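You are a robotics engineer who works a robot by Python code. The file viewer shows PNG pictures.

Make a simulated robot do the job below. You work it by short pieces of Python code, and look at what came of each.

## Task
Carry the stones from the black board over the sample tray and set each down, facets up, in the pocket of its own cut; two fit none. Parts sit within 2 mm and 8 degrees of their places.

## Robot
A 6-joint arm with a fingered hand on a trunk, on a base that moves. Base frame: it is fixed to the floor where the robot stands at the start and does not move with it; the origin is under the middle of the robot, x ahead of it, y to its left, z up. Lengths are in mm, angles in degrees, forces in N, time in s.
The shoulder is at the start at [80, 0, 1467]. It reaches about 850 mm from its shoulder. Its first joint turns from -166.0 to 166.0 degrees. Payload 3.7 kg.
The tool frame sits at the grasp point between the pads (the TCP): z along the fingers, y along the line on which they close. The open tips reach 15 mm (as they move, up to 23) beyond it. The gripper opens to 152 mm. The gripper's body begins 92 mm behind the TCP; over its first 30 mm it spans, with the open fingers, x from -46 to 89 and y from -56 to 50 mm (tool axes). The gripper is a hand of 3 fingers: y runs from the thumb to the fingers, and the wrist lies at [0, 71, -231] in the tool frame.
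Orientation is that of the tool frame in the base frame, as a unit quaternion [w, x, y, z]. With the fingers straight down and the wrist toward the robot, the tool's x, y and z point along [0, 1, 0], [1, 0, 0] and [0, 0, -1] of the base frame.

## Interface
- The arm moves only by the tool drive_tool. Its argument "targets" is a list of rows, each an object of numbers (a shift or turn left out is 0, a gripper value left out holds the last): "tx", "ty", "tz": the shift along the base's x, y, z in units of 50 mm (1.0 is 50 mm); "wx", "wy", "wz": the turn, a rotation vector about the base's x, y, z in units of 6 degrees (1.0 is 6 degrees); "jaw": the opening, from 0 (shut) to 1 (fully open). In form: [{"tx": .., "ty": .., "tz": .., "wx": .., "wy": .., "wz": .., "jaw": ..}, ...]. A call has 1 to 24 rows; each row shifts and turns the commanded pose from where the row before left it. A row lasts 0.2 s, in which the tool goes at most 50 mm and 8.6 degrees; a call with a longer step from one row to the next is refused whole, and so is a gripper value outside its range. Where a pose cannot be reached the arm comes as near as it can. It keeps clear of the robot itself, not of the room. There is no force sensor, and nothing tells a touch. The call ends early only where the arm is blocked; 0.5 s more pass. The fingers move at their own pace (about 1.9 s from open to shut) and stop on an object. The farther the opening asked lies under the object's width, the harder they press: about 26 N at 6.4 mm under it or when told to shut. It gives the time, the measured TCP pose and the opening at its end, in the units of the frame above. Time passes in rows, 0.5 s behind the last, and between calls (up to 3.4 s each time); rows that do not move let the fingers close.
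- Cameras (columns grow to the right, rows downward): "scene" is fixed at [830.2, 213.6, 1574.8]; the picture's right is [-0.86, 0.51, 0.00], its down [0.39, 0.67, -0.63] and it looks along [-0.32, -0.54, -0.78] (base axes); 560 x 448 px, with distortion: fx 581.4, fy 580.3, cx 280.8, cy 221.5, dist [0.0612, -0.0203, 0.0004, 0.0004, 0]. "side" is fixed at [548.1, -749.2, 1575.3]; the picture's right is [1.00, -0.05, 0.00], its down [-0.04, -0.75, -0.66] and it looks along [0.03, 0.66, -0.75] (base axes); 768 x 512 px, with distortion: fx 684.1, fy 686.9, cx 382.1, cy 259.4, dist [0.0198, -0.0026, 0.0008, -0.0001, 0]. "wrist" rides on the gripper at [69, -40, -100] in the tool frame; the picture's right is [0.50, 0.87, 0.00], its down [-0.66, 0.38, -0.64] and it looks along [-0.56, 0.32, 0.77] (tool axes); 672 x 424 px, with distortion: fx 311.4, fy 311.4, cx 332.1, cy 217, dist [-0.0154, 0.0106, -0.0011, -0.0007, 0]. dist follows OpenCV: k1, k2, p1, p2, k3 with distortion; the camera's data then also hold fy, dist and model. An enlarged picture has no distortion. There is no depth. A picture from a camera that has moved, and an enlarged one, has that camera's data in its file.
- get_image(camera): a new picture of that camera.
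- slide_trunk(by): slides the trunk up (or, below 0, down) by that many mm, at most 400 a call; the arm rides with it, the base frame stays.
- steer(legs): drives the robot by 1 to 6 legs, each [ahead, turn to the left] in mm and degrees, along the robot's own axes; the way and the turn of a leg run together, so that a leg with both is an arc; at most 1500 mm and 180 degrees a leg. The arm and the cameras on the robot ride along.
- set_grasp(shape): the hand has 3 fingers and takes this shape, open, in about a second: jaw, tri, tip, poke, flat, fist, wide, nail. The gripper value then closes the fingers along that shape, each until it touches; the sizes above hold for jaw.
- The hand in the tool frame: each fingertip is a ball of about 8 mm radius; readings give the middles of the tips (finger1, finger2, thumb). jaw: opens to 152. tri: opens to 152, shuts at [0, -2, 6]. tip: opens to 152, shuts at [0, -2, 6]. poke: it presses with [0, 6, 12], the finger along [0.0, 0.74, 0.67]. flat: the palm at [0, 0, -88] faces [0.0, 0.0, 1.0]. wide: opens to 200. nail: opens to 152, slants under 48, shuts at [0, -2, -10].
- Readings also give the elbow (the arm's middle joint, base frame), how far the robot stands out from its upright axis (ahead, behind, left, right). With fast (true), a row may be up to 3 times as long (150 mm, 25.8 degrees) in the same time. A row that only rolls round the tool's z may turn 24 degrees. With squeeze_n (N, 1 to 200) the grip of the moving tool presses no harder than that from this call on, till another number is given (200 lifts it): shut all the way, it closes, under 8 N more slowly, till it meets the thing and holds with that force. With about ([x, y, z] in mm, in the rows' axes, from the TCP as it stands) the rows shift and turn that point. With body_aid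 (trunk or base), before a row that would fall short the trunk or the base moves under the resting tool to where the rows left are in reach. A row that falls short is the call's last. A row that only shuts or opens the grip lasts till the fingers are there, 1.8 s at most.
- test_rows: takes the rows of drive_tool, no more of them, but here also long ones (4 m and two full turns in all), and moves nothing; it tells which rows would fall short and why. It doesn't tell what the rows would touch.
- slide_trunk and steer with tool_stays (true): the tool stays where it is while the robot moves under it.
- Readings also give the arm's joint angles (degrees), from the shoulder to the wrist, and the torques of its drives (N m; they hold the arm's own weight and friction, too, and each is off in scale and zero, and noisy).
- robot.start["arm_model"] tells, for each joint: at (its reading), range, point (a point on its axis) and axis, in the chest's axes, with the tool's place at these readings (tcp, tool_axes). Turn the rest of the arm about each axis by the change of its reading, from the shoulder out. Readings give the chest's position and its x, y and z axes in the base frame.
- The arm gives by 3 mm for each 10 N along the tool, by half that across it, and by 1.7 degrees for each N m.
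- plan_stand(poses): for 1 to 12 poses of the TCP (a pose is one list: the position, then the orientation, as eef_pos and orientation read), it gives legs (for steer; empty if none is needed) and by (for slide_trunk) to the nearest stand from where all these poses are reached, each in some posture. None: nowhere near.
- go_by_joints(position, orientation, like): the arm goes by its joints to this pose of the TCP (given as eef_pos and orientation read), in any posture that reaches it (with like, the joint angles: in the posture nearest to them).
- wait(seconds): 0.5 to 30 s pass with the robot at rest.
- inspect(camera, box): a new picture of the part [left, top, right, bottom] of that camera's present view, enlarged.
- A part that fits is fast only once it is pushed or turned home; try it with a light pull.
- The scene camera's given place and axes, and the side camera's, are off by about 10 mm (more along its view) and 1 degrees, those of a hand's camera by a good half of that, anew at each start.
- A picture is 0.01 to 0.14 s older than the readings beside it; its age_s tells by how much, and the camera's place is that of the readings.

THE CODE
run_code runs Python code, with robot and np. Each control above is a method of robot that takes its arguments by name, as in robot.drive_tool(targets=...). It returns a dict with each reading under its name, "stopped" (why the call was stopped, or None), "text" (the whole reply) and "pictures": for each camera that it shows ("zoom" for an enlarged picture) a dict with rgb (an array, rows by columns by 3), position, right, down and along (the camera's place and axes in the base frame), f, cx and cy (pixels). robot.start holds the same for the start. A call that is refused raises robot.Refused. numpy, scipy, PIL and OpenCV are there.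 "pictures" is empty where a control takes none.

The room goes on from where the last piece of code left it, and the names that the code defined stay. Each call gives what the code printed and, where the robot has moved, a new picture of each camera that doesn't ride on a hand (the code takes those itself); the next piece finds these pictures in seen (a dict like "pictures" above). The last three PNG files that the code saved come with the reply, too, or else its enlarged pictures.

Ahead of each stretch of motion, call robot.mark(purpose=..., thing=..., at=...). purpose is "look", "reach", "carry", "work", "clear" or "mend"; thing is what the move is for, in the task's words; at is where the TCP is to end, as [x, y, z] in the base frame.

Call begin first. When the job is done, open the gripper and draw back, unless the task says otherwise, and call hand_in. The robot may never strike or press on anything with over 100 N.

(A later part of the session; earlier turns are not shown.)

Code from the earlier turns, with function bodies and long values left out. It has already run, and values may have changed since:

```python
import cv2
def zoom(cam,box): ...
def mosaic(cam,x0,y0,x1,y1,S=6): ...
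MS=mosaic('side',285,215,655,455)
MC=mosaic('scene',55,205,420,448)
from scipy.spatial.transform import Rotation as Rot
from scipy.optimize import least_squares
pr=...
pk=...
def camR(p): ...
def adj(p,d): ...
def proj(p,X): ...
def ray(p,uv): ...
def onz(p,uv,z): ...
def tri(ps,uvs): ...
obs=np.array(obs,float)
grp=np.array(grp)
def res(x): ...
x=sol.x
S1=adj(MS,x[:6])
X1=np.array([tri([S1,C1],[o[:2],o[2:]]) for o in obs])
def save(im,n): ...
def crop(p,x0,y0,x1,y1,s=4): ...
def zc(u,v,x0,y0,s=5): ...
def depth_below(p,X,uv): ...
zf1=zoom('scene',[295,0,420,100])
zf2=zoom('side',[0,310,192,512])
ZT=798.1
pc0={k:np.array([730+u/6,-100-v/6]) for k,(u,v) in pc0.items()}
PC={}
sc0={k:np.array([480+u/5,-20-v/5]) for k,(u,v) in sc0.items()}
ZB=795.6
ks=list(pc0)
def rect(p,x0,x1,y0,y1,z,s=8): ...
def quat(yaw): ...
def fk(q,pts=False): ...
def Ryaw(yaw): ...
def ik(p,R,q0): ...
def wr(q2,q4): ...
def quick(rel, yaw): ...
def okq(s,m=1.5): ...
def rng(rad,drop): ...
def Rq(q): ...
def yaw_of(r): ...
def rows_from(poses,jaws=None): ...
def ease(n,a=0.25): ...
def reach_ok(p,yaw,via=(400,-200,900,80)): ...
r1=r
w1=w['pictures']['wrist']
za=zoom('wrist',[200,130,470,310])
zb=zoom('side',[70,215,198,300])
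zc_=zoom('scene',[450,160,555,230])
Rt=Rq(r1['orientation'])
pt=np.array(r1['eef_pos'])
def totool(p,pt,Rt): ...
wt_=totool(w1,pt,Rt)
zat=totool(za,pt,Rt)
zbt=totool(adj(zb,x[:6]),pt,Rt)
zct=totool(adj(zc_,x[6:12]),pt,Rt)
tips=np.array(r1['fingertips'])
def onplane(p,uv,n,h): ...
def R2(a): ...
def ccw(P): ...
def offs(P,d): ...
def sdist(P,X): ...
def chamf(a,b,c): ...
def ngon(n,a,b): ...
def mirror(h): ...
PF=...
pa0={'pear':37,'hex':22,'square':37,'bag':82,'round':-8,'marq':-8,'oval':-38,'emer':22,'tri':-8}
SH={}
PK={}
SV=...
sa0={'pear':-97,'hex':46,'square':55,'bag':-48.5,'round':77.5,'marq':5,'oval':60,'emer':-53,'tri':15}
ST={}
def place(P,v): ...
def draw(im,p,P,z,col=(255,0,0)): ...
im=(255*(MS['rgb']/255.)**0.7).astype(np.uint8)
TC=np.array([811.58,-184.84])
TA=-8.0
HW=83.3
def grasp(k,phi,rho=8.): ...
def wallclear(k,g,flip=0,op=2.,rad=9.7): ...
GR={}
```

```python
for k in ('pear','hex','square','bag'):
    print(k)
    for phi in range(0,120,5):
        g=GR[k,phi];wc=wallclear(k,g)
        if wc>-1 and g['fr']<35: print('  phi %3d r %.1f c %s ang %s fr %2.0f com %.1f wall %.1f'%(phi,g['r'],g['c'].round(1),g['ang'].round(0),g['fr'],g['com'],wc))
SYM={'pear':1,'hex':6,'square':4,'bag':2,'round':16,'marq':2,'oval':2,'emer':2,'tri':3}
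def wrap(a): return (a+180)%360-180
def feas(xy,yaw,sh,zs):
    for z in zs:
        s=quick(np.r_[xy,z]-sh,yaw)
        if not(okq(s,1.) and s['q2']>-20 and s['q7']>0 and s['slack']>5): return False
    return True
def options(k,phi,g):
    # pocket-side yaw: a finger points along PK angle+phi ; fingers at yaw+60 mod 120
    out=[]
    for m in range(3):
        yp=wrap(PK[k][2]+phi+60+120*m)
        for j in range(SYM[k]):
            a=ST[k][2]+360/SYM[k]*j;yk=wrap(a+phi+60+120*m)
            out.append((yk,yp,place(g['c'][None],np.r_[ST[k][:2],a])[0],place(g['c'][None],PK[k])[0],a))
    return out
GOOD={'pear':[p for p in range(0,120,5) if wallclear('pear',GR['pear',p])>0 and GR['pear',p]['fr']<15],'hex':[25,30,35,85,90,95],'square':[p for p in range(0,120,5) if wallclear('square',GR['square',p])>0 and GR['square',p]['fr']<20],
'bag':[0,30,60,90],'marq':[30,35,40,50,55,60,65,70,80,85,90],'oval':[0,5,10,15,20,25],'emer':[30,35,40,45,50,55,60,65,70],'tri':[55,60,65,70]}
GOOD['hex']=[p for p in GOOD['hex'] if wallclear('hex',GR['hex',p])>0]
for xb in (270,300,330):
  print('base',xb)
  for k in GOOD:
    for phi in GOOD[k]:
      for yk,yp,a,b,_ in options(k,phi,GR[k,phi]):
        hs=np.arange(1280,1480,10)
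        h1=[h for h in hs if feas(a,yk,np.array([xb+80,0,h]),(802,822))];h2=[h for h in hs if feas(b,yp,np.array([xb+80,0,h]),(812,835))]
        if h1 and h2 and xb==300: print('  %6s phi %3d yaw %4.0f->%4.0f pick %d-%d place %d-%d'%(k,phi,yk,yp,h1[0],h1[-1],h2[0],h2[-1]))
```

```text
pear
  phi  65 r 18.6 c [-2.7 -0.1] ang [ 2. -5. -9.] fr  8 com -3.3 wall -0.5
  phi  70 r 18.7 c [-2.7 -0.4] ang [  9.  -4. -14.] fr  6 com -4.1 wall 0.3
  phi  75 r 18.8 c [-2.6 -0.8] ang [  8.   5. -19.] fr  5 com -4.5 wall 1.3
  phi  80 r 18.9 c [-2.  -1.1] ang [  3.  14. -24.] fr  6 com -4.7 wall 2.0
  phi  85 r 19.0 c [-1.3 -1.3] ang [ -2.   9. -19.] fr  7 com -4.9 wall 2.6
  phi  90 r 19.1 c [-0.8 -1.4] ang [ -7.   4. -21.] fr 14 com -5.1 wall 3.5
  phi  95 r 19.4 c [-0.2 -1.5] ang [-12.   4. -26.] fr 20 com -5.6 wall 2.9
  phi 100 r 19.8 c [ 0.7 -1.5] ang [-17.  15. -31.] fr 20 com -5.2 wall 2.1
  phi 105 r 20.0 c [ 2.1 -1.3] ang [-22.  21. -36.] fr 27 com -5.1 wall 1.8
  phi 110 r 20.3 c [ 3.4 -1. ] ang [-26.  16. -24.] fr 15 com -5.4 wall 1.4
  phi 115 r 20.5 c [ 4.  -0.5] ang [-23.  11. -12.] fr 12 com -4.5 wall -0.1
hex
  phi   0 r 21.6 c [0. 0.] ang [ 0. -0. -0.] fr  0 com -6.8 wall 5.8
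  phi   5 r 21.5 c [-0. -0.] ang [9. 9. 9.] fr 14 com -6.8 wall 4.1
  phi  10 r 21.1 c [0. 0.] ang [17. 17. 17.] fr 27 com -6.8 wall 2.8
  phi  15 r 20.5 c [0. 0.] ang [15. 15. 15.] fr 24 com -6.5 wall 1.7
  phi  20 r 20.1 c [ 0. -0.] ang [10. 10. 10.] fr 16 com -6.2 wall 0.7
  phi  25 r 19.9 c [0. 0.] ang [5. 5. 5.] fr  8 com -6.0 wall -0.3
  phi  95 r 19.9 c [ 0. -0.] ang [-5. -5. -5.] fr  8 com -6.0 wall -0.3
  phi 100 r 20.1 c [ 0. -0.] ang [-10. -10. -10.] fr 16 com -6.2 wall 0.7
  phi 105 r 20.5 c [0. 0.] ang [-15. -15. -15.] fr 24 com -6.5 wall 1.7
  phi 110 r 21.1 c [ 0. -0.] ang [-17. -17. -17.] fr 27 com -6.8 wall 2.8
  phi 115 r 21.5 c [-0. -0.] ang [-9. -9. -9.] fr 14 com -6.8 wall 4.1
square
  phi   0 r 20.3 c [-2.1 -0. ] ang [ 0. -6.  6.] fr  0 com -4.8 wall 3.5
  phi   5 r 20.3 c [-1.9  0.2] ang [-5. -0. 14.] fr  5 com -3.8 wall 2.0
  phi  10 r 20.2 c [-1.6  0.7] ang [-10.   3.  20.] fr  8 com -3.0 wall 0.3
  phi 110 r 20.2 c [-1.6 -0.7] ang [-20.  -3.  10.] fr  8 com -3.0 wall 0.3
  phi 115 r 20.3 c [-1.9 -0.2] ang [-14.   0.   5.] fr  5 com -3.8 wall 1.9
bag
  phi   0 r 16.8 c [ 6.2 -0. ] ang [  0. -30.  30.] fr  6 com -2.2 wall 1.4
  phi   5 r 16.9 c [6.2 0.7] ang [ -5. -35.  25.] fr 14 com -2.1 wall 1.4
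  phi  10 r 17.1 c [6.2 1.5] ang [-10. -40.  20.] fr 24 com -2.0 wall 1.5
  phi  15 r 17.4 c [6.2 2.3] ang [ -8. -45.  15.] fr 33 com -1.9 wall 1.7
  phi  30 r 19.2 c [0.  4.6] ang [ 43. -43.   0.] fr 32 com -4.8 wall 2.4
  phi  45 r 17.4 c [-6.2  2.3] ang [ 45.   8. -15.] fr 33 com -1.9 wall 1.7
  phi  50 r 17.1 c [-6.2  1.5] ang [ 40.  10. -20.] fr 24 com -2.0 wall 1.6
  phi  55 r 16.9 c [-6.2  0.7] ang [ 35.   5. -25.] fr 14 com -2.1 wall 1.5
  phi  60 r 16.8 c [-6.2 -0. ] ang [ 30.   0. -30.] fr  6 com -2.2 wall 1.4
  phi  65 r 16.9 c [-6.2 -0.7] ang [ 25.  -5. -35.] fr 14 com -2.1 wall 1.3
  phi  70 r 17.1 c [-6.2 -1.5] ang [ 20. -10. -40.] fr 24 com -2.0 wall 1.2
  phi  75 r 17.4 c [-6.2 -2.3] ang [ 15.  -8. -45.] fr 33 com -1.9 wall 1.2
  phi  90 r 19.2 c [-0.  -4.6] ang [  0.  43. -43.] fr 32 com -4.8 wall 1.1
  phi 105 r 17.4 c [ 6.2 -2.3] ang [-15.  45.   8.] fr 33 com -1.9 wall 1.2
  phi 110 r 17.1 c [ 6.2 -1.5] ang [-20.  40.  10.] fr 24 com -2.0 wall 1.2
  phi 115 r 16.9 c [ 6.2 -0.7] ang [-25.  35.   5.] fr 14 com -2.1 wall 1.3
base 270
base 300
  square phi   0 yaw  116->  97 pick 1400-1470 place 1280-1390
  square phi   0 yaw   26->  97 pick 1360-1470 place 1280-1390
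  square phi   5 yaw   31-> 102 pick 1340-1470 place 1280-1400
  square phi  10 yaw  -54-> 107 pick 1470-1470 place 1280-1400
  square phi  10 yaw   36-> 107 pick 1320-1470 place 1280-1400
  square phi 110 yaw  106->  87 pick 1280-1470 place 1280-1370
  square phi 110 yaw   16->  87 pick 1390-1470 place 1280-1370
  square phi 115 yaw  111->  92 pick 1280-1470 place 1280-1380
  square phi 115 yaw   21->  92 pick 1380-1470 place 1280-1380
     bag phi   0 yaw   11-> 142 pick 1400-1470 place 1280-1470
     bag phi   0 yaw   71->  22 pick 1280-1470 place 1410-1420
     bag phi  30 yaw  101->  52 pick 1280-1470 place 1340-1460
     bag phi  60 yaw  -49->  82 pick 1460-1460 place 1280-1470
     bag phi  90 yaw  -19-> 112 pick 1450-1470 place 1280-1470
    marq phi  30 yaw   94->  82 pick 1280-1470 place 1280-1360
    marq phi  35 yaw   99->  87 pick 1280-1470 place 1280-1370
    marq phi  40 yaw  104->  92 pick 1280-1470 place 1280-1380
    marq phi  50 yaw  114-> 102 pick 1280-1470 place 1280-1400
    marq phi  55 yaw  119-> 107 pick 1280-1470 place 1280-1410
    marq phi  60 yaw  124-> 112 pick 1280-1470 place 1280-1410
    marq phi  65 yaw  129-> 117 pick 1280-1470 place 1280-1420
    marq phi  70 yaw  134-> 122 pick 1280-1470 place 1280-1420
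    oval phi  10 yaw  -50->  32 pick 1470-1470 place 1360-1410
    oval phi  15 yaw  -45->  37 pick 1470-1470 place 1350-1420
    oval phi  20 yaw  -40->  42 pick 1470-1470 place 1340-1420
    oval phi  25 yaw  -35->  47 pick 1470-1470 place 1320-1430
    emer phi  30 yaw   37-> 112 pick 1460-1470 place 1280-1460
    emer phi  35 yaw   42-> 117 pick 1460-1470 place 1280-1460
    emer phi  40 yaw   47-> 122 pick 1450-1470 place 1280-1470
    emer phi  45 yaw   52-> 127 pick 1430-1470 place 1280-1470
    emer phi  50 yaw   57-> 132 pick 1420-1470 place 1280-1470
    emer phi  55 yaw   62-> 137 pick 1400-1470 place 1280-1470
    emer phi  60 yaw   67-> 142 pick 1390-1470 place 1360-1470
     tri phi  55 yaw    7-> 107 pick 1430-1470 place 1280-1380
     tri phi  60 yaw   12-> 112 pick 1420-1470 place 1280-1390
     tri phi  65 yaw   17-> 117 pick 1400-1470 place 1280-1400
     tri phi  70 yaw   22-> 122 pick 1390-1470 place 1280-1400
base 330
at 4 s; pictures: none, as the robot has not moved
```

```python
def feas(xy,yaw,sh,zs):
    for z in zs:
        s=quick(np.r_[xy,z]-sh,yaw)
        if not(okq(s,0.7) and s['q2']>-20.5 and s['q7']>-90 and s['slack']>4): return False
    return True
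GOOD['hex']=[20,25,95,100];GOOD['pear']=[70,75,80,85,90,110];GOOD['bag']=[0,30,60,90];GOOD['tri']=[60,65,70];GOOD['marq']=[55,60,65];GOOD['emer']=[30,35,45,60]
hs=np.r_[np.arange(1280,1475,10),1478]
for xb in (315,335):
  print('base',xb)
  for k in GOOD:
    for phi in GOOD[k]:
      for yk,yp,a,b,_ in options(k,phi,GR[k,phi]):
        h1=[h for h in hs if feas(a,yk,np.array([xb+80,0,h]),(802,818))];h2=[h for h in hs if feas(b,yp,np.array([xb+80,0,h]),(812,832))]
        if h1 and h2 and (k!='hex' or abs(yk-yp)<70): print('  %6s phi %3d yaw %4.0f->%4.0f pick %d-%d place %d-%d'%(k,phi,yk,yp,h1[0],h1[-1],h2[0],h2[-1]))
  for h in (1400,1466,1478):
    sh=np.array([xb+80,0,h]);a=[y for y in range(-90,180,2) if feas(ST['round'][:2],y,sh,(802,830))];b=[y for y in range(-90,180,2) if feas(PK['round'][:2],y,sh,(812,835))]
    print('  round',h,a[:1],a[-1:],b[:1],b[-1:])
```

```text
>-123 pick 1290-1478 place 1360-1380
    oval phi   0 yaw  -60->  22 pick 1470-1478 place 1380-1420
    oval phi   0 yaw   -0-> -98 pick 1410-1478 place 1360-1430
    oval phi   0 yaw  180-> -98 pick 1478-1478 place 1360-1430
    oval phi   5 yaw  -55->  27 pick 1470-1478 place 1370-1420
    oval phi   5 yaw    5-> -93 pick 1390-1478 place 1370-1420
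    oval phi   5 yaw -175-> -93 pick 1450-1478 place 1370-1420
    oval phi  10 yaw  -50->  32 pick 1470-1478 place 1360-1430
    oval phi  10 yaw   10-> -88 pick 1380-1478 place 1380-1420
    oval phi  10 yaw -170-> -88 pick 1420-1478 place 1380-1420
    oval phi  15 yaw  -45->  37 pick 1470-1478 place 1350-1430
    oval phi  15 yaw   15-> -83 pick 1360-1478 place 1390-1410
    oval phi  15 yaw -165-> -83 pick 1400-1478 place 1390-1410
    oval phi  20 yaw  -40->  42 pick 1470-1478 place 1340-1440
    oval phi  20 yaw   20-> -78 pick 1340-1478 place 1390-1410
    oval phi  20 yaw -160-> -78 pick 1370-1478 place 1390-1410
    oval phi  25 yaw  -35->  47 pick 1460-1478 place 1320-1450
    oval phi  25 yaw   25-> -73 pick 1320-1478 place 1400-1400
    oval phi  25 yaw -155-> -73 pick 1350-1478 place 1400-1400
    emer phi  30 yaw   37-> 112 pick 1460-1478 place 1280-1470
    emer phi  35 yaw   42-> 117 pick 1450-1478 place 1280-1478
    emer phi  45 yaw   52-> 127 pick 1430-1478 place 1280-1478
    emer phi  45 yaw -128-> 127 pick 1460-1478 place 1280-1478
    emer phi  60 yaw   67-> 142 pick 1380-1478 place 1400-1478
    emer phi  60 yaw -113-> 142 pick 1340-1478 place 1400-1478
     tri phi  60 yaw -108-> 112 pick 1460-1478 place 1280-1410
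     tri phi  60 yaw   12-> 112 pick 1410-1478 place 1280-1410
     tri phi  60 yaw -108->-128 pick 1460-1478 place 1340-1350
     tri phi  60 yaw   12->-128 pick 1410-1478 place 1340-1350
     tri phi  65 yaw -103-> 117 pick 1470-1478 place 1280-1420
     tri phi  65 yaw   17-> 117 pick 1390-1478 place 1280-1420
     tri phi  65 yaw -103->-123 pick 1470-1478 place 1310-1330
     tri phi  65 yaw   17->-123 pick 1390-1478 place 1310-1330
     tri phi  70 yaw  -98-> 122 pick 1470-1478 place 1280-1420
     tri phi  70 yaw   22-> 122 pick 1370-1478 place 1280-1420
     tri phi  70 yaw  -98->-118 pick 1470-1478 place 1280-1320
     tri phi  70 yaw   22->-118 pick 1370-1478 place 1280-1320
  round 1400 [38] [62] [46] [148]
  round 1466 [12] [70] [94] [150]
  round 1478 [-90] [74] [104] [150]
base 335
    pear phi  70 yaw  -86->  47 pick 1478-1478 place 1390-1478
    pear phi  75 yaw  -81->  52 pick 1478-1478 place 1380-1478
    pear phi 110 yaw -166-> -33 pick 1478-1478 place 1450-1450
     hex phi  20 yaw   67-> 102 pick 1280-1478 place 1280-1478
     hex phi  25 yaw   72-> 107 pick 1280-1478 place 1280-1478
     hex phi  95 yaw  -38-> -63 pick 1478-1478 place 1390-1410
     hex phi  95 yaw  -98-> -63 pick 1440-1478 place 1390-1410
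     hex phi  95 yaw   82->  57 pick 1280-1478 place 1340-1440
     hex phi  95 yaw   22->  57 pick 1400-1478 place 1340-1440
     hex phi 100 yaw  -33-> -58 pick 1470-1478 place 1400-1400
     hex phi 100 yaw  -93-> -58 pick 1450-1478 place 1400-1400
     hex phi 100 yaw   87->  62 pick 1280-1478 place 1320-1450
     hex phi 100 yaw   27->  62 pick 1380-1478 place 1320-1450
  square phi   0 yaw -154->  97 pick 1370-1478 place 1280-1430
  square phi   0 yaw  -64->  97 pick 1478-1478 place 1280-1430
  square phi   0 yaw   26->  97 pick 1340-1478 place 1280-1430
  square phi   5 yaw -149-> 102 pick 1340-1478 place 1280-1440
  square phi   5 yaw  -59-> 102 pick 1478-1478 place 1280-1440
  square phi   5 yaw   31-> 102 pick 1320-1478 place 1280-1440
  square phi  10 yaw -144-> 107 pick 1360-1478 place 1280-1450
  square phi  10 yaw  -54-> 107 pick 1478-1478 place 1280-1450
  square phi  10 yaw   36-> 107 pick 1300-1478 place 1280-1450
  square phi 110 yaw  106->  87 pick 1280-1478 place 1280-1420
  square phi 110 yaw -164->  87 pick 1420-1478 place 1280-1420
  square phi 110 yaw  -74->  87 pick 1478-1478 place 1280-1420
  square phi 110 yaw   16->  87 pick 1370-1478 place 1280-1420
  square phi 115 yaw  111->  92 pick 1420-1478 place 1280-1430
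  square phi 115 yaw -159->  92 pick 1400-1478 place 1280-1430
  square phi 115 yaw  -69->  92 pick 1478-1478 place 1280-1430
  square phi 115 yaw   21->  92 pick 1360-1478 place 1280-1430
     bag phi   0 yaw   11-> 142 pick 1390-1478 place 1280-1478
     bag phi   0 yaw -169-> 142 pick 1478-1478 place 1280-1478
     bag phi   0 yaw  -49-> -98 pick 1470-1478 place 1370-1478
     bag phi   0 yaw -109->  22 pick 1420-1478 place 1420-1460
     bag phi   0 yaw   71->  22 pick 1280-1478 place 1420-1460
     bag phi  30 yaw  -19-> -68 pick 1450-1478 place 1430-1450
     bag phi  30 yaw  -79->  52 pick 1460-1478 place 1350-1478
     bag phi  30 yaw  101->  52 pick 1280-1478 place 1350-1478
     bag phi  60 yaw  -49->  82 pick 1470-1478 place 1280-1478
     bag phi  90 yaw  101->-128 pick 1280-1478 place 1430-1478
     bag phi  90 yaw  -79->-128 pick 1460-1478 place 1430-1478
     bag phi  90 yaw  -19-> 112 pick 1450-1478 place 1280-1478
    marq phi  55 yaw  119-> 107 pick 1280-1478 place 1280-1450
    marq phi  55 yaw  -61-> 107 pick 1478-1478 place 1280-1450
    marq phi  55 yaw -121->-133 pick 1370-1478 place 1420-1420
    marq phi  55 yaw   59->-133 pick 1320-1478 place 1420-1420
    marq phi  60 yaw  124-> 112 pick 1280-1478 place 1280-1450
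    marq phi  60 yaw -116->-128 pick 1380-1478 place 1400-1410
    marq phi  60 yaw   64->-128 pick 1310-1478 place 1400-1410
    marq phi  65 yaw  129-> 117 pick 1280-1478 place 1280-1460
    marq phi  65 yaw -111->-123 pick 1400-1478 place 1370-1400
    marq phi  65 yaw   69->-123 pick 1290-1478 place 1370-1400
    oval phi   0 yaw  -60->  22 pick 1478-1478 place 1390-1440
    oval phi   0 yaw   -0-> -98 pick 1400-1478 place 1380-1440
    oval phi   0 yaw  180-> -98 pick 1460-1478 place 1380-1440
    oval phi   5 yaw  -55->  27 pick 1470-1478 place 1380-1440
    oval phi   5 yaw    5-> -93 pick 1380-1478 place 1390-1440
    oval phi   5 yaw -175-> -93 pick 1430-1478 place 1390-1440
    oval phi  10 yaw  -50->  32 pick 1470-1478 place 1370-1450
    oval phi  10 yaw   10-> -88 pick 1370-1478 place 1400-1430
    oval phi  10 yaw -170-> -88 pick 1400-1478 place 1400-1430
    oval phi  15 yaw  -45->  37 pick 1470-1478 place 1360-1450
    oval phi  15 yaw   15-> -83 pick 1350-1478 place 1400-1430
    oval phi  15 yaw -165-> -83 pick 1380-1478 place 1400-1430
    oval phi  20 yaw  -40->  42 pick 1470-1478 place 1340-1460
    oval phi  20 yaw   20-> -78 pick 1330-1478 place 1410-1430
    oval phi  20 yaw -160-> -78 pick 1350-1478 place 1410-1430
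    oval phi  25 yaw  -35->  47 pick 1460-1478 place 1330-1470
    oval phi  25 yaw   25-> -73 pick 1310-1478 place 1410-1420
    oval phi  25 yaw -155-> -73 pick 1350-1478 place 1410-1420
    emer phi  30 yaw   37-> 112 pick 1460-1478 place 1280-1478
    emer phi  35 yaw   42-> 117 pick 1450-1478 place 1280-1478
    emer phi  45 yaw   52-> 127 pick 1420-1478 place 1280-1478
    emer phi  60 yaw   67-> 142 pick 1410-1478 place 1460-1478
    emer phi  60 yaw -113-> 142 pick 1440-1478 place 1460-1478
     tri phi  60 yaw -108-> 112 pick 1470-1478 place 1280-1430
     tri phi  60 yaw   12-> 112 pick 1400-1478 place 1280-1430
     tri phi  60 yaw -108->-128 pick 1470-1478 place 1350-1370
     tri phi  60 yaw   12->-128 pick 1400-1478 place 1350-1370
     tri phi  65 yaw -103-> 117 pick 1470-1478 place 1280-1440
     tri phi  65 yaw   17-> 117 pick 1380-1478 place 1280-1440
     tri phi  65 yaw -103->-123 pick 1470-1478 place 1320-1360
     tri phi  65 yaw   17->-123 pick 1380-1478 place 1320-1360
     tri phi  70 yaw  -98-> 122 pick 1478-1478 place 1280-1440
     tri phi  70 yaw   22-> 122 pick 1360-1478 place 1280-1440
     tri phi  70 yaw  -98->-118 pick 1478-1478 place 1290-1350
     tri phi  70 yaw   22->-118 pick 1360-1478 place 1290-1350
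  round 1400 [34] [46] [-90] [146]
  round 1466 [8] [56] [78] [148]
  round 1478 [0] [58] [88] [148]
at 4 s; pictures: none, as the robot has not moved
```

```python
robot.mark(purpose='reach',thing='round blue stone',at=[567,-135,870])
r=robot.set_grasp(shape='jaw');print(r['eef_pos'],r['orientation'],r['fingertips'])
r=robot.steer(legs=[[322,0]]);print(r['text']);r2=r
w2=robot.get_image(camera='wrist')['pictures']['wrist'];save(255*(w2['rgb']/255.)**0.7,'a.png');print({k:v for k,v in w2.items() if k!='rgb'})
```

```text
[243.4, -133.4, 870.6] [0.002, 0.21, 0.978, 0.0] [[68.1, 39.1, 8.2], [-68.1, 39.4, 7.8], [0.1, -80.3, 6.6]]
t: 7.0
eef_pos: [564.4, -134.3, 870.3]
orientation: [0.003, 0.208, 0.978, 0.0]
grip_width: 151.6
shape: jaw
fingertips: [[73.1, 42.5, 6.6], [-71.9, 41.8, 6.2], [0.1, -83.8, 5.6]]
joint angles: [19.9, -15.7, 0.0, 107.1, -39.9, -93.7, -87.5]
joint torques: [-0.91, 3.48, 0.68, 5.01, -0.37, 0.1, -0.06]
elbow: [347.2, 19.6, 1130.2]
trunk travel left (down, up): [-828.0, 12.0]
robot x, y, heading: [326.3, 0.5, 0.2]
stands out: [335.0, 268.0, 304.0, 304.0]
chest position: [320.3, -0.6, 1467.2]
chest axes: [[1.0, 0.0014, 0.0019], [-0.0014, 1.0, 0.0], [-0.0019, 0.0, 1.0]]
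{'position': array([ 486.1, -142.9,  968.4]), 'right': array([-0.1 ,  0.99, -0.  ]), 'down': array([0.76, 0.08, 0.65]), 'along': array([ 0.64,  0.07, -0.76]), 'f': 311.4, 'cx': 332.1, 'cy': 217.0, 'fy': 311.4, 'dist': array([-0.02,  0.01, -0.  , -0.  ,  0.  ]), 'model': 'radial', 'age_s': 0.026}
at 7 s; pictures: scene, side, a.png
```

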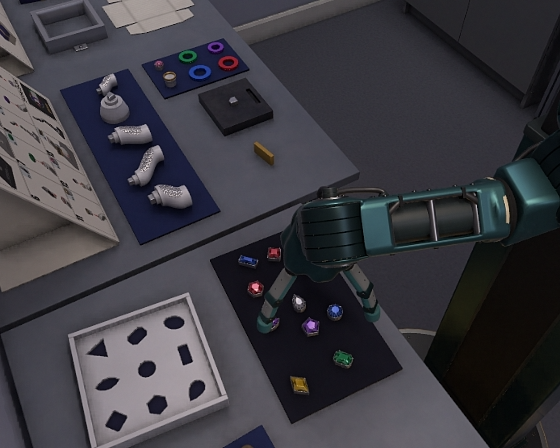

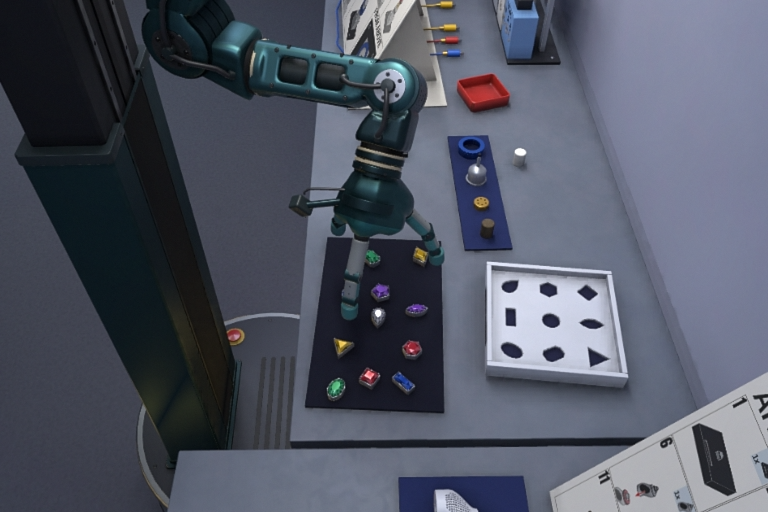

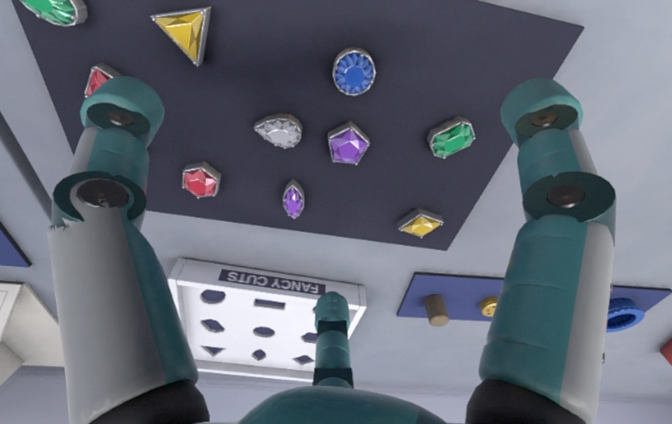

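```python
def mosaic(cam,x0,y0,x1,y1,S=6):
    P=robot.start['pictures'][cam]; H,W=P['rgb'].shape[:2]
    bw,bh=W/S,H/S;F=P['f']*S
    cx=(P['cx']-x0)*S; cy=(P['cy']-y0)*S
    MW,MH=int((x1-x0)*S),int((y1-y0)*S)
    acc=np.zeros((MH,MW,3),np.float32);wt=np.zeros((MH,MW),np.float32)
    nx=int(np.ceil(max(x1-x0-bw,0)/(bw*0.88)))+1; ny=int(np.ceil(max(y1-y0-bh,0)/(bh*0.88)))+1
    for xa in np.linspace(x0,x1-bw,nx):
        for ya in np.linspace(y0,y1-bh,ny):
            z=zoom(cam,[max(xa,0),max(ya,0),min(xa+bw,W),min(ya+bh,H)])
            s=F/z['f'];M=np.array([[s,0,cx-s*z['cx']],[0,s,cy-s*z['cy']]]);h,w=z['rgb'].shape[:2]
            wy=np.minimum(np.arange(h)+1,h-np.arange(h))[:,None];wx=np.minimum(np.arange(w)+1,w-np.arange(w))[None,:]
            ww=(np.clip(np.minimum(wy,wx)-2,0,30)).astype(np.float32)
            im=cv2.warpAffine(z['rgb'].astype(np.float32),M,(MW,MH),flags=cv2.INTER_CUBIC,borderMode=cv2.BORDER_REPLICATE)
            wv=cv2.warpAffine(ww,M,(MW,MH));acc+=im*wv[...,None];wt+=wv
    im=np.clip(acc/np.maximum(wt,1e-6)[...,None],0,255).astype(np.uint8)
    return dict(rgb=im,f=F,cx=cx,cy=cy,position=z['position'],right=z['right'],down=z['down'],along=z['along'])
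def gam(im,g=0.7): return (255*(im/255.)**g).astype(np.uint8)
MW2=mosaic('wrist',20,0,620,390,3)
im=gam(MW2['rgb'])
for k in ks:
    draw(im,MW2,place(SH[k],ST[k]),ZB);draw(im,MW2,place(offs(SH[k],1.5),PK[k]),ZT)
save(im,'a.png')
MS2=mosaic('side',320,190,460,330);MC2=mosaic('scene',245,270,400,345)
save(gam(MS2['rgb']),'b.png');save(gam(MC2['rgb']),'c.png')
```

```text
at 7 s; pictures: a.png, b.png, c.png
```

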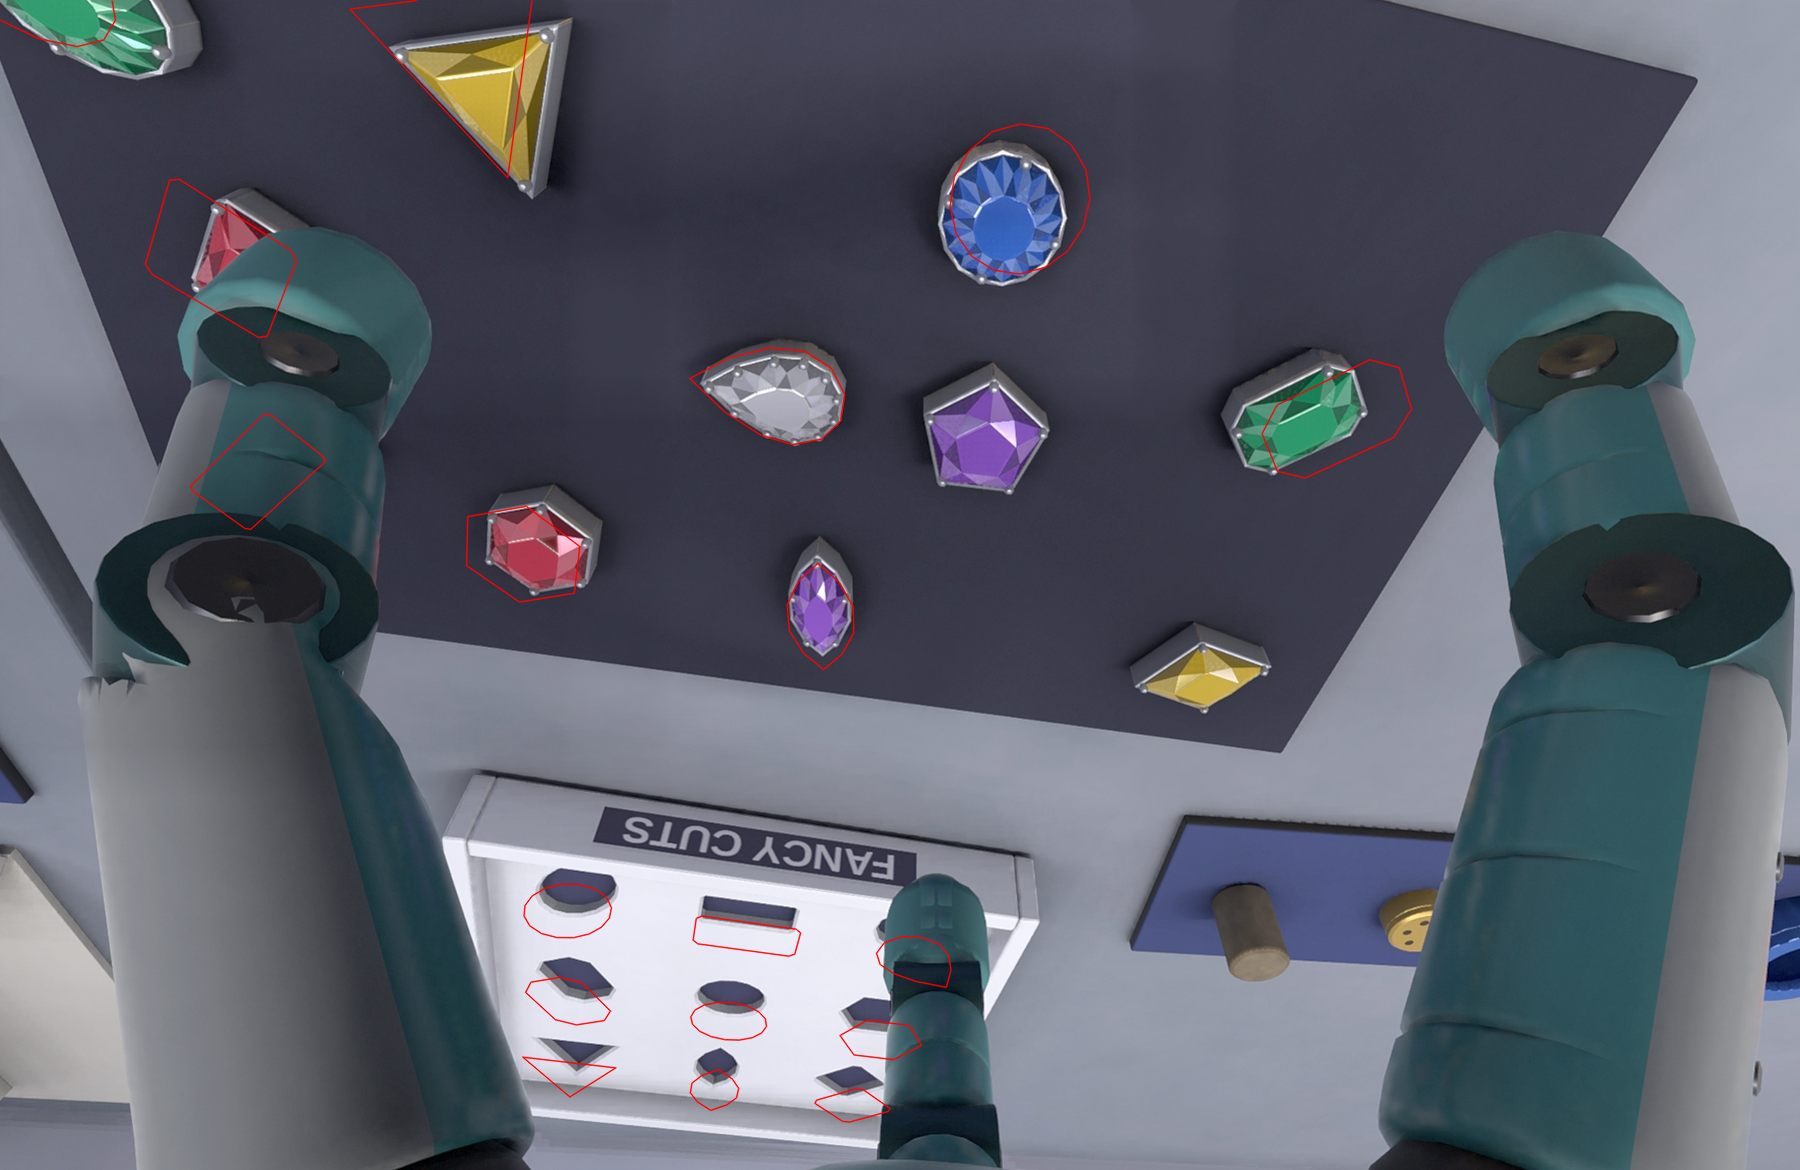

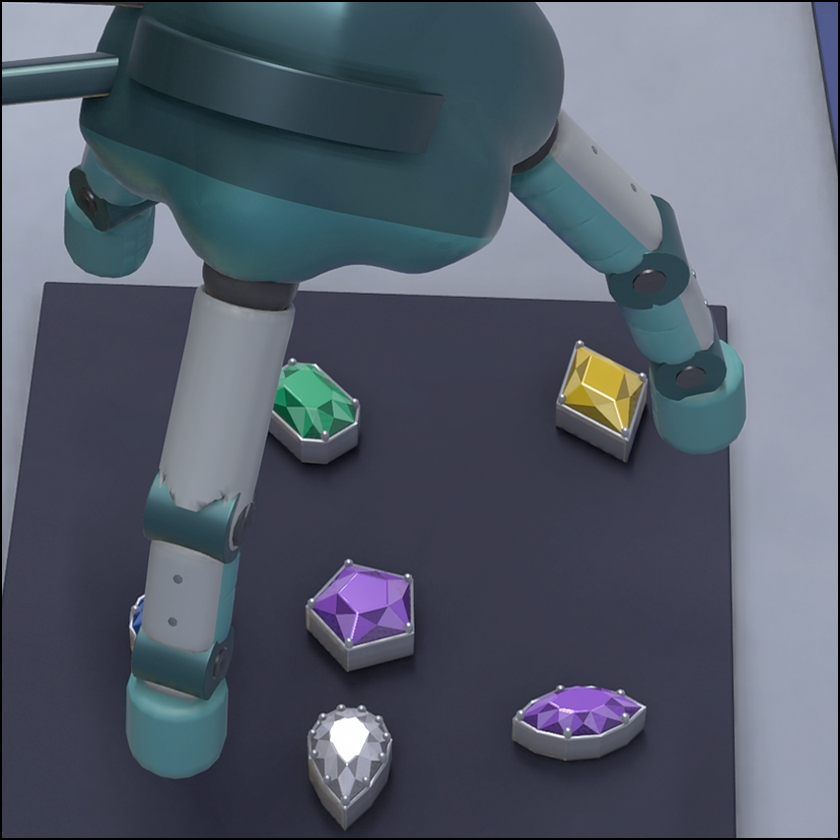

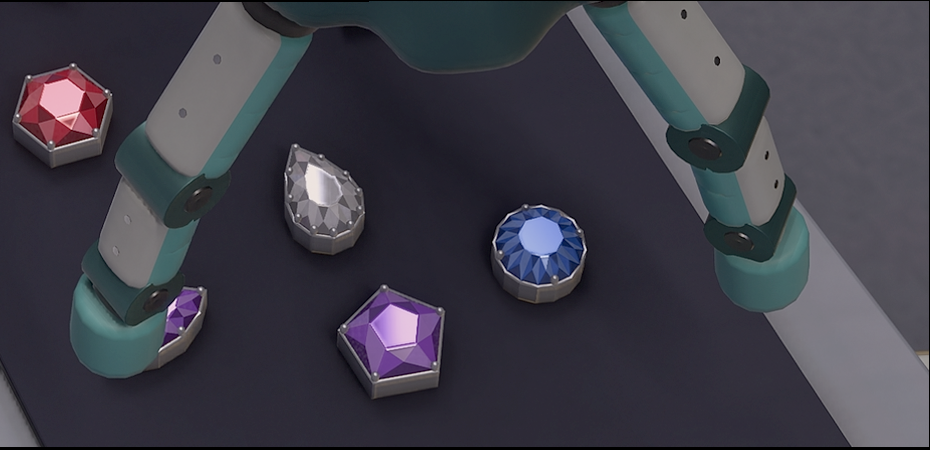

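```python
names=[]
for k,v in pr.items(): names+=[(k,i) for i in range(len(v))]
names+=[('board',i) for i in range(4)]+[('pk',i) for i in range(len(pk))]
IDX={n:i for i,n in enumerate(names)}
wo2={('tri',0):(401,56),('tri',1):(546,37),('tri',2):(523,187),('penta',1):(994,386),('penta',0):(931,422),('penta',2):(1044,434),('penta',3):(1010,491),('penta',4):(942,484),
('round',0):(949,203),('round',1):(1026,165),('round',2):(1056,244),('round',3):(982,281),('emer',0):(1239,436),('emer',1):(1329,371),('emer',2):(1364,413),('emer',3):(1273,472),
('rhomb',0):(1267,668),('rhomb',1):(1204,710),('rhomb',2):(1141,687),('rhomb',3):(1203,650),('hex',0):(492,517),('hex',1):(541,511),('hex',2):(584,546),('hex',3):(583,586),('hex',4):(534,593),('hex',5):(490,562),
('square',1):(216,211),('square',0):(196,289),('board',0):(1697,79),('board',1):(1281,752),('pk',0):(537,1037),('pk',1):(618,1046),('pk',2):(578,1072)}
WN=dict(position=np.array([69,-40,-100.]),right=np.array([0.5,0.866,0]),along=np.array([-0.5567,0.3214,0.766]))
WN['down']=np.cross(WN['along'],WN['right'])
shots=[dict(p=np.array([292.0,-434.3,988.1]),R=Rq([0,.7071,.7071,0]),tips=np.array(robot.start['fingertips']),g=0),
       dict(p=np.array([243.5,-133.4,870.2]),R=Rq([0.002,0.209,0.978,0]),tips=np.array(r1['fingertips']),g=1),
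       dict(p=np.array(r2['eef_pos']),R=Rq(r2['orientation']),tips=np.array(r2['fingertips']),g=0)]
# shot, cam, picture, finger, joint(0 DIP,1 PIP), side, uv
HO=[(0,'c',zf1,1,1,-1,(105,62)),(0,'c',zf1,1,0,-1,(77,133)),(0,'c',zf1,2,1,1,(462,61)),(0,'c',zf1,2,0,1,(474,131)),(0,'s',zf2,0,1,1,(364,96)),(0,'s',zf2,0,0,1,(404,123)),
(1,'w',za,2,0,1,(58,74)),(1,'w',za,0,0,-1,(597,79)),(1,'w',w1,2,1,1,(117,193)),(1,'w',w1,0,1,-1,(552,196)),(1,'s',zb,2,0,-1,(267,453)),(1,'s',zb,2,1,-1,(180,414)),(1,'s',zb,1,0,1,(603,279)),(1,'s',zb,1,1,1,(653,177)),
(1,'c',zc_,0,0,1,(378,296)),(1,'c',zc_,0,1,1,(480,245)),(1,'c',zc_,1,0,-1,(110,320)),(1,'c',zc_,1,1,-1,(99,280)),
(2,'s',MS2,1,1,1,(650,281)),(2,'s',MS2,1,0,1,(691,378)),(2,'s',MS2,0,0,-1,(91,204)),(2,'s',MS2,2,0,-1,(220,663)),(2,'s',MS2,2,1,-1,(241,530)),
(2,'c',MC2,1,1,-1,(200,200)),(2,'c',MC2,1,0,-1,(157,299)),(2,'c',MC2,0,1,1,(703,148)),(2,'c',MC2,0,0,1,(738,240)),
(2,'w',MW2,2,0,1,(300,355)),(2,'w',MW2,2,1,1,(245,578)),(2,'w',MW2,0,0,-1,(1577,357)),(2,'w',MW2,0,1,-1,(1643,585))]
TH=np.radians([30,150,270]);RH=np.c_[np.cos(TH),np.sin(TH),np.zeros(3)];THt=np.c_[-np.sin(TH),np.cos(TH),np.zeros(3)]
RT={0:(84.2,6.),1:(28.,-10.)}
def withpose(pic,c):
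    q=dict(pic)
    for k in('position','right','down','along'):q[k]=c[k]
    return q
def tobase(c,p,R): return dict(position=p+R@c['position'],right=R@c['right'],down=R@c['down'],along=R@c['along'])
WSH=[(2,MW2,wo2)]
def unpack(v):
    o={};i=0
    for n,m in (('s',6),('c',6),('w',6),('z',3),('f',4),('ang',2*(1+max(s['g'] for s in shots))),('sh',6*len(shots))): o[n]=v[i:i+m];i+=m
    o['xy']=v[i:].reshape(-1,2);return o
def res2(v,show=False):
    o=unpack(v);s=adj(MS,o['s']);c=adj(MC,o['c']);wc=adj(WN,o['w']);X=np.c_[o['xy'],o['z'][grp]]
    out=[(proj(s,X)-obs[:,:2]).ravel()/0.7,(proj(c,X)-obs[:,2:]).ravel()/0.7]
    d=o['sh'].reshape(-1,6);PS=[(sh['p']+d[i,:3],Rot.from_rotvec(np.radians(d[i,3:])).as_matrix()@sh['R']) for i,sh in enumerate(shots)]
    for i,pic,wo in WSH:
        e=proj(withpose(pic,tobase(wc,*PS[i])),X[[IDX[n] for n in wo]])-np.array(list(wo.values()));out.append(e.ravel()/1.0)
        if show:print('wrist',i,np.abs(e).max(),e.std())
    L3,L2,h3,h2=o['f']
    for i,cam,pic,f,j,sd,uv in HO:
        g=shots[i]['g'];a,b=np.radians(o['ang'][2*g:2*g+2]);T=RT[g][0]*RH[f]+[0,0,RT[g][1]]
        P=T+L3*(np.sin(a)*RH[f]-[0,0,np.cos(a)])
        if j:P=P+L2*(np.sin(b)*RH[f]-[0,0,np.cos(b)])
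        P=P+sd*(h2 if j else h3)*THt[f]
        if cam=='w': cc=wc;Q=P
        else: cc=s if cam=='s' else c;Q=PS[i][0]+PS[i][1]@P
        e=(proj(withpose(pic,cc),Q)[0]-uv)*((Q-cc['position'])@cc['along'])/pic['f'];out.append(e/0.3)
        if show:print(i,cam,f,j,e)
    out+=[o['s']/[12,12,12,1,1,1],o['c']/[12,12,12,1,1,1],o['w']/[6,6,6,.7,.7,.7],(d/[.5,.5,.5,.15,.15,.15]).ravel()]
    return np.concatenate(out)
v0=np.r_[x[:12],np.zeros(6),x[12:15],[21,33,9,10],[0,-30,70,30],np.zeros(18),x[15:]]
s2=least_squares(res2,v0,loss='soft_l1',f_scale=2);o2=unpack(s2.x);res2(s2.x,True)
for k in o2:
    if k!='xy':print(k,o2[k])
print((o2['xy']-x[15:].reshape(-1,2))[[0,9,26,30,42,47]])
cov=np.linalg.inv(s2.jac.T@s2.jac);print(unpack(np.sqrt(np.diag(cov)))['z'],unpack(np.sqrt(np.diag(cov)))['w'])
```

```text
wrist 2 3.851229955490453 1.2170391545120478
0 c 1 1 [0.39 0.3 ]
0 c 1 0 [-0.29  0.04]
0 c 2 1 [ 0.59 -0.17]
0 c 2 0 [-0.95 -0.19]
0 s 0 1 [-0.17  0.02]
0 s 0 0 [0.23 0.05]
1 w 2 0 [0.61 0.67]
1 w 0 0 [ 0.49 -0.04]
1 w 2 1 [-0.16  0.33]
1 w 0 1 [-0.31 -0.47]
1 s 2 0 [ 0.2  -0.74]
1 s 2 1 [-0.62  0.24]
1 s 1 0 [ 0.46 -0.07]
1 s 1 1 [-0.16  0.28]
1 c 0 0 [ 0.33 -0.01]
1 c 0 1 [-0.28  0.06]
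1 c 1 0 [-0.1   0.23]
1 c 1 1 [ 0.11 -0.04]
2 s 1 1 [-0.15  0.89]
2 s 1 0 [-0.05  0.17]
2 s 0 0 [-0.96 -0.32]
2 s 2 0 [0.   0.35]
2 s 2 1 [ 0.07 -0.72]
2 c 1 1 [-0.01 -0.31]
2 c 1 0 [-0.19 -0.01]
2 c 0 1 [0.54 0.12]
2 c 0 0 [-0.1   0.05]
2 w 2 0 [0.18 0.06]
2 w 2 1 [-0.36  0.46]
2 w 0 0 [-0.31  0.04]
2 w 0 1 [-0.02 -0.17]
s [ 1.19 -0.17 -4.76  0.13 -0.19  0.83]
c [-4.06  0.62  2.15  0.41 -0.27 -0.39]
w [  5.4   -4.6  -11.02  -0.35   0.24  -0.26]
z [796.44 785.68 797.51]
f [23.7  35.32  8.73  9.83]
ang [ -7.86 -18.55  69.71  28.78]
sh [-0.12  0.28  0.05 -0.01 -0.05 -0.12 -0.05 -0.73  0.24  0.   -0.01  0.1   0.18  0.34 -0.29  0.22 -0.08 -0.14]
[[-2.18 -0.12]
 [-1.23 -0.32]
 [-1.79 -0.32]
 [-0.96 -0.49]
 [-1.41  0.78]
 [-1.97  0.35]]
[0.51 0.54 0.58] [0.25 0.32 0.47 0.14 0.11 0.08]
at 7 s; pictures: none, as the robot has not moved
```

```python
def sim2(A,B):
    a=(A-A.mean(0))@[1,1j];b=(B-B.mean(0))@[1,1j];m=(a.conj()@b)/(a.conj()@a)
    return (lambda P:(lambda z:np.array([z.real,z.imag]))(m*((P-A.mean(0))@[1,1j]))+B.mean(0)),np.degrees(np.angle(m)),abs(m)
fT,dA,dS=sim2(x[15:].reshape(-1,2),o2['xy']);print(dA,dS)
ST1={k:v.copy() for k,v in ST.items()};PK1={k:v.copy() for k,v in PK.items()}
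for k in ks: ST[k]=np.r_[fT(ST1[k][:2]),ST1[k][2]+dA];PK[k]=np.r_[fT(PK1[k][:2]),PK1[k][2]+dA]
OTH={k:fT(X1[[IDX[k,i] for i in range(len(pr[k]))],:2].mean(0)) for k in('penta','rhomb')}
TC=PK['round'][:2].copy();TA=-8+dA
ZB=795.6+o2['z'][0]-x[12];ZT=798.15+o2['z'][2]-x[14];Z0=ZB-8;print(ZB,ZT,Z0)
CS=adj(MS,o2['s']);CC=adj(MC,o2['c']);CW=adj(WN,o2['w'])
def ball(im,p,c,r,col=(255,0,0)):
    d=c-p['position'];d/=np.linalg.norm(d);u=np.cross(d,[0.1,0.2,1]);u/=np.linalg.norm(u);v=np.cross(d,u);t=np.linspace(0,2*np.pi,40)[:,None]
    uv=proj(p,c+r*(np.cos(t)*u+np.sin(t)*v));cv2.polylines(im,[np.round(uv*16).astype(np.int32)],True,col,1,cv2.LINE_AA,4)
d=o2['sh'].reshape(-1,6);PS=[(sh['p']+d[i,:3],Rot.from_rotvec(np.radians(d[i,3:])).as_matrix()@sh['R']) for i,sh in enumerate(shots)]
t=[]
for i,pic,c in ((2,MS2,CS),(2,MC2,CC),(1,zb,CS),(1,zc_,CC)):
    im=gam(pic['rgb']);p=withpose(pic,c);g=shots[i]['g']
    for f in range(3):
        T=PS[i][0]+PS[i][1]@(RT[g][0]*RH[f]+[0,0,RT[g][1]]);ball(im,p,T,8);u=proj(p,T)[0].astype(int)
        if 70<u[0]<im.shape[1]-70 and 70<u[1]<im.shape[0]-70:t.append(cv2.resize(im[u[1]-70:u[1]+70,u[0]-70:u[0]+70],None,fx=3,fy=3,interpolation=cv2.INTER_CUBIC))
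print(len(t));t+=[t[0]*0]*(12-len(t));save(np.vstack([np.hstack(t[i*4:i*4+4]) for i in range(3)]),'a.png')
```

```text
0.2094550506149102 0.9990275268712043
795.1486767339504 797.6514526547935 787.1486767339504
11
at 7 s; pictures: a.png
```

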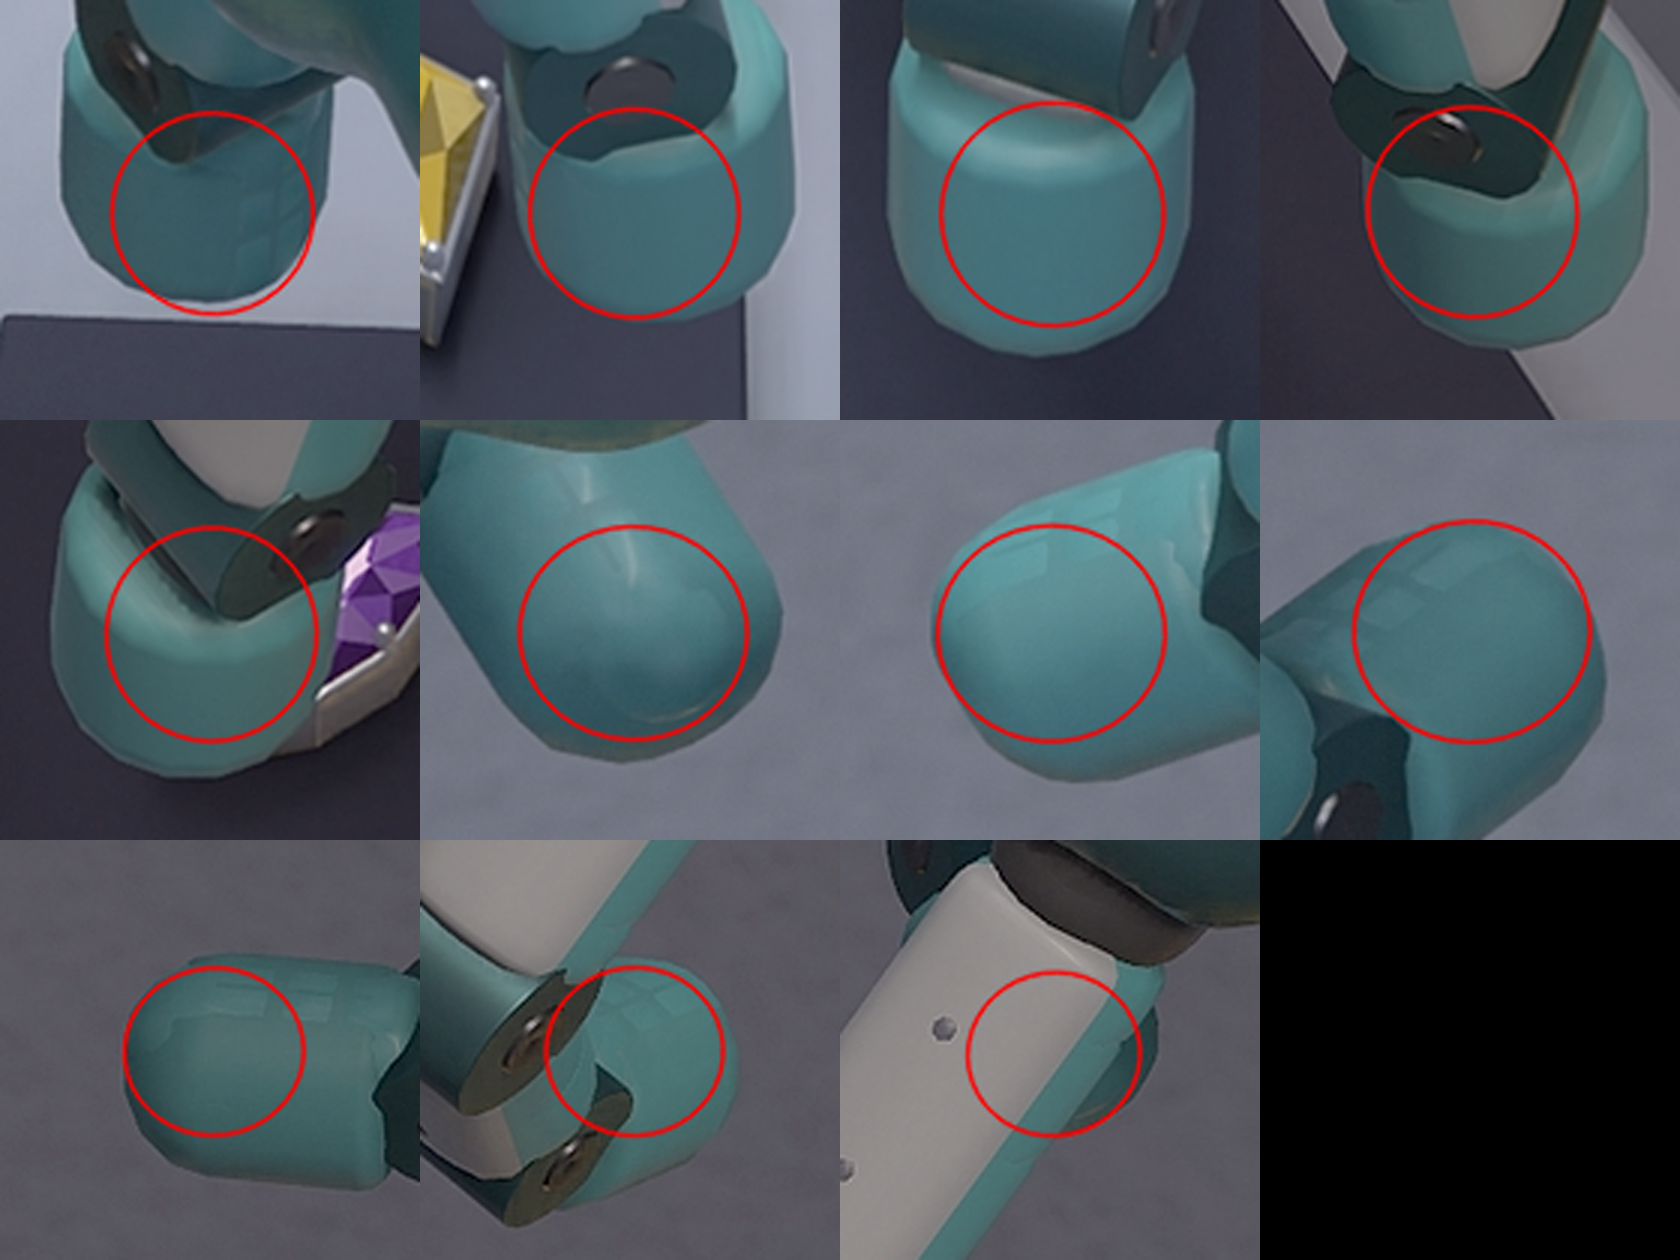

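```python
def prof(n):
    t=(np.arange(n)+0.5)/n; a=min(0.5,2.2/n); v=np.minimum(1,np.minimum(t,1-t)/a+0.1); return v/v.sum()
def blend(segs):
    N=max(s+n for s,n,d in segs);D=np.zeros((N,4))
    for s,n,d in segs: D[s:s+n]+=prof(n)[:,None]*np.array(d,float)
    return D
def mkrows(D,jaw=None):
    rows=[dict(tx=float(d[0]/50),ty=float(d[1]/50),tz=float(d[2]/50),wz=float(d[3]/6)) for d in D]
    for i,w in (jaw or {}).items(): rows[i]['jaw']=float(w/152)
    return rows
CUR=r2
def pose(r): return np.r_[r['eef_pos'],yaw_of(r)]
def brief(r):
    R=Rq(r['orientation']);print('t',r['t'],'pose',pose(r),'tilt',np.degrees(R[:2,2]),'grip',r['grip_width'],r['fingertips'],'chest',r['chest position'],'q',r['joint angles'],'stopped',r['stopped'])
def run(D,jaw=None,test=True,**kw):
    global CUR
    rows=mkrows(D,jaw)
    if test:
        t=robot.test_rows(targets=rows)['text']
        if not t.startswith('every row'): print(t);raise RuntimeError('unreachable')
    p0=pose(CUR);r=robot.drive_tool(targets=rows,**kw);CUR=r;brief(r);print('  asked',p0+D.sum(0),'miss',pose(r)-p0-D.sum(0));return r
print(ST,PK)
G=np.r_[ST['round'][:2],822,30];d=G-pose(CUR)
D=blend([(0,7,d*[1,1,0,1]),(2,7,d*[0,0,1,0])]);print(D)
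robot.mark(purpose='reach',thing='round blue stone',at=[float(G[0]),float(G[1]),802.])
r=run(D,{0:33})
def look(S=6):
    p=np.array(CUR['eef_pos'])-[0,0,12];out={}
    for cam,c in (('side',CS),('scene',CC)):
        P=robot.start['pictures'][cam];u=proj(withpose(P,c),p)[0];H,W=P['rgb'].shape[:2];bw,bh=W/S,H/S
        x0=np.clip(u[0]-bw/2,0,W-bw);y0=np.clip(u[1]-bh/2,0,H-bh);out[cam]=withpose(zoom(cam,[x0,y0,x0+bw,y0+bh]),c)
    out['wrist']=mosaic('wrist',172,90,492,290,4);return out
L=look();r3=r;L3_=L
save(gam(L['wrist']['rgb']),'a.png');save(gam(L['side']['rgb']),'b.png');save(gam(L['scene']['rgb']),'c.png')
print(L['wrist']['position'])
```

```text
{'pear': array([ 567.89, -166.68,  -95.63]), 'hex': array([ 612.4 , -223.11,   47.08]), 'square': array([ 553.1 , -265.6 ,   55.92]), 'bag': array([ 597.19, -274.63,  -48.54]), 'round': array([ 527.92, -124.84,   76.51]), 'marq': array([ 623.15, -156.45,    3.89]), 'oval': array([ 509.42, -280.79,   60.01]), 'emer': array([561.52, -55.18, -53.  ]), 'tri': array([ 516.82, -215.31,   12.02])} {'pear': array([ 762.95, -120.69,   37.21]), 'hex': array([ 817.6 , -128.89,   22.23]), 'square': array([ 872.73, -136.72,   37.43]), 'bag': array([ 754.55, -176.61,   82.09]), 'round': array([ 809.9 , -184.3 ,   -8.01]), 'marq': array([ 865.17, -191.98,   -7.47]), 'oval': array([ 746.81, -232.04,  -37.8 ]), 'emer': array([ 802.19, -239.7 ,   22.17]), 'tri': array([ 857.5 , -247.23,   -7.99])}
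[[-2.29  0.59  0.   -2.26]
 [-5.47  1.42  0.   -5.39]
 [-6.99  1.81 -3.03 -6.9 ]
 [-6.99  1.81 -7.24 -6.9 ]
 [-6.99  1.81 -9.26 -6.9 ]
 [-5.47  1.42 -9.26 -5.39]
 [-2.29  0.59 -9.26 -2.26]
 [ 0.    0.   -7.24  0.  ]
 [ 0.    0.   -3.03  0.  ]]
t 9.3 pose [ 530.9  -123.8   822.2    29.84] tilt [ 0.14 -0.21] grip 35.5 [[17.5, 9.5, 5.3], [-17.6, 11.2, 5.7], [0.5, -26.7, 4.6]] chest [322.6, 0.4, 1467.9] q [25.3, -13.6, 0.0, 94.9, -33.1, -104.1, -56.7] stopped None
  asked [ 527.92 -124.84  822.     30.  ] miss [ 2.98  1.04  0.2  -0.16]
[459.6 -85.3 922.1]
at 9 s; pictures: scene, side, a.png, b.png, c.png
```

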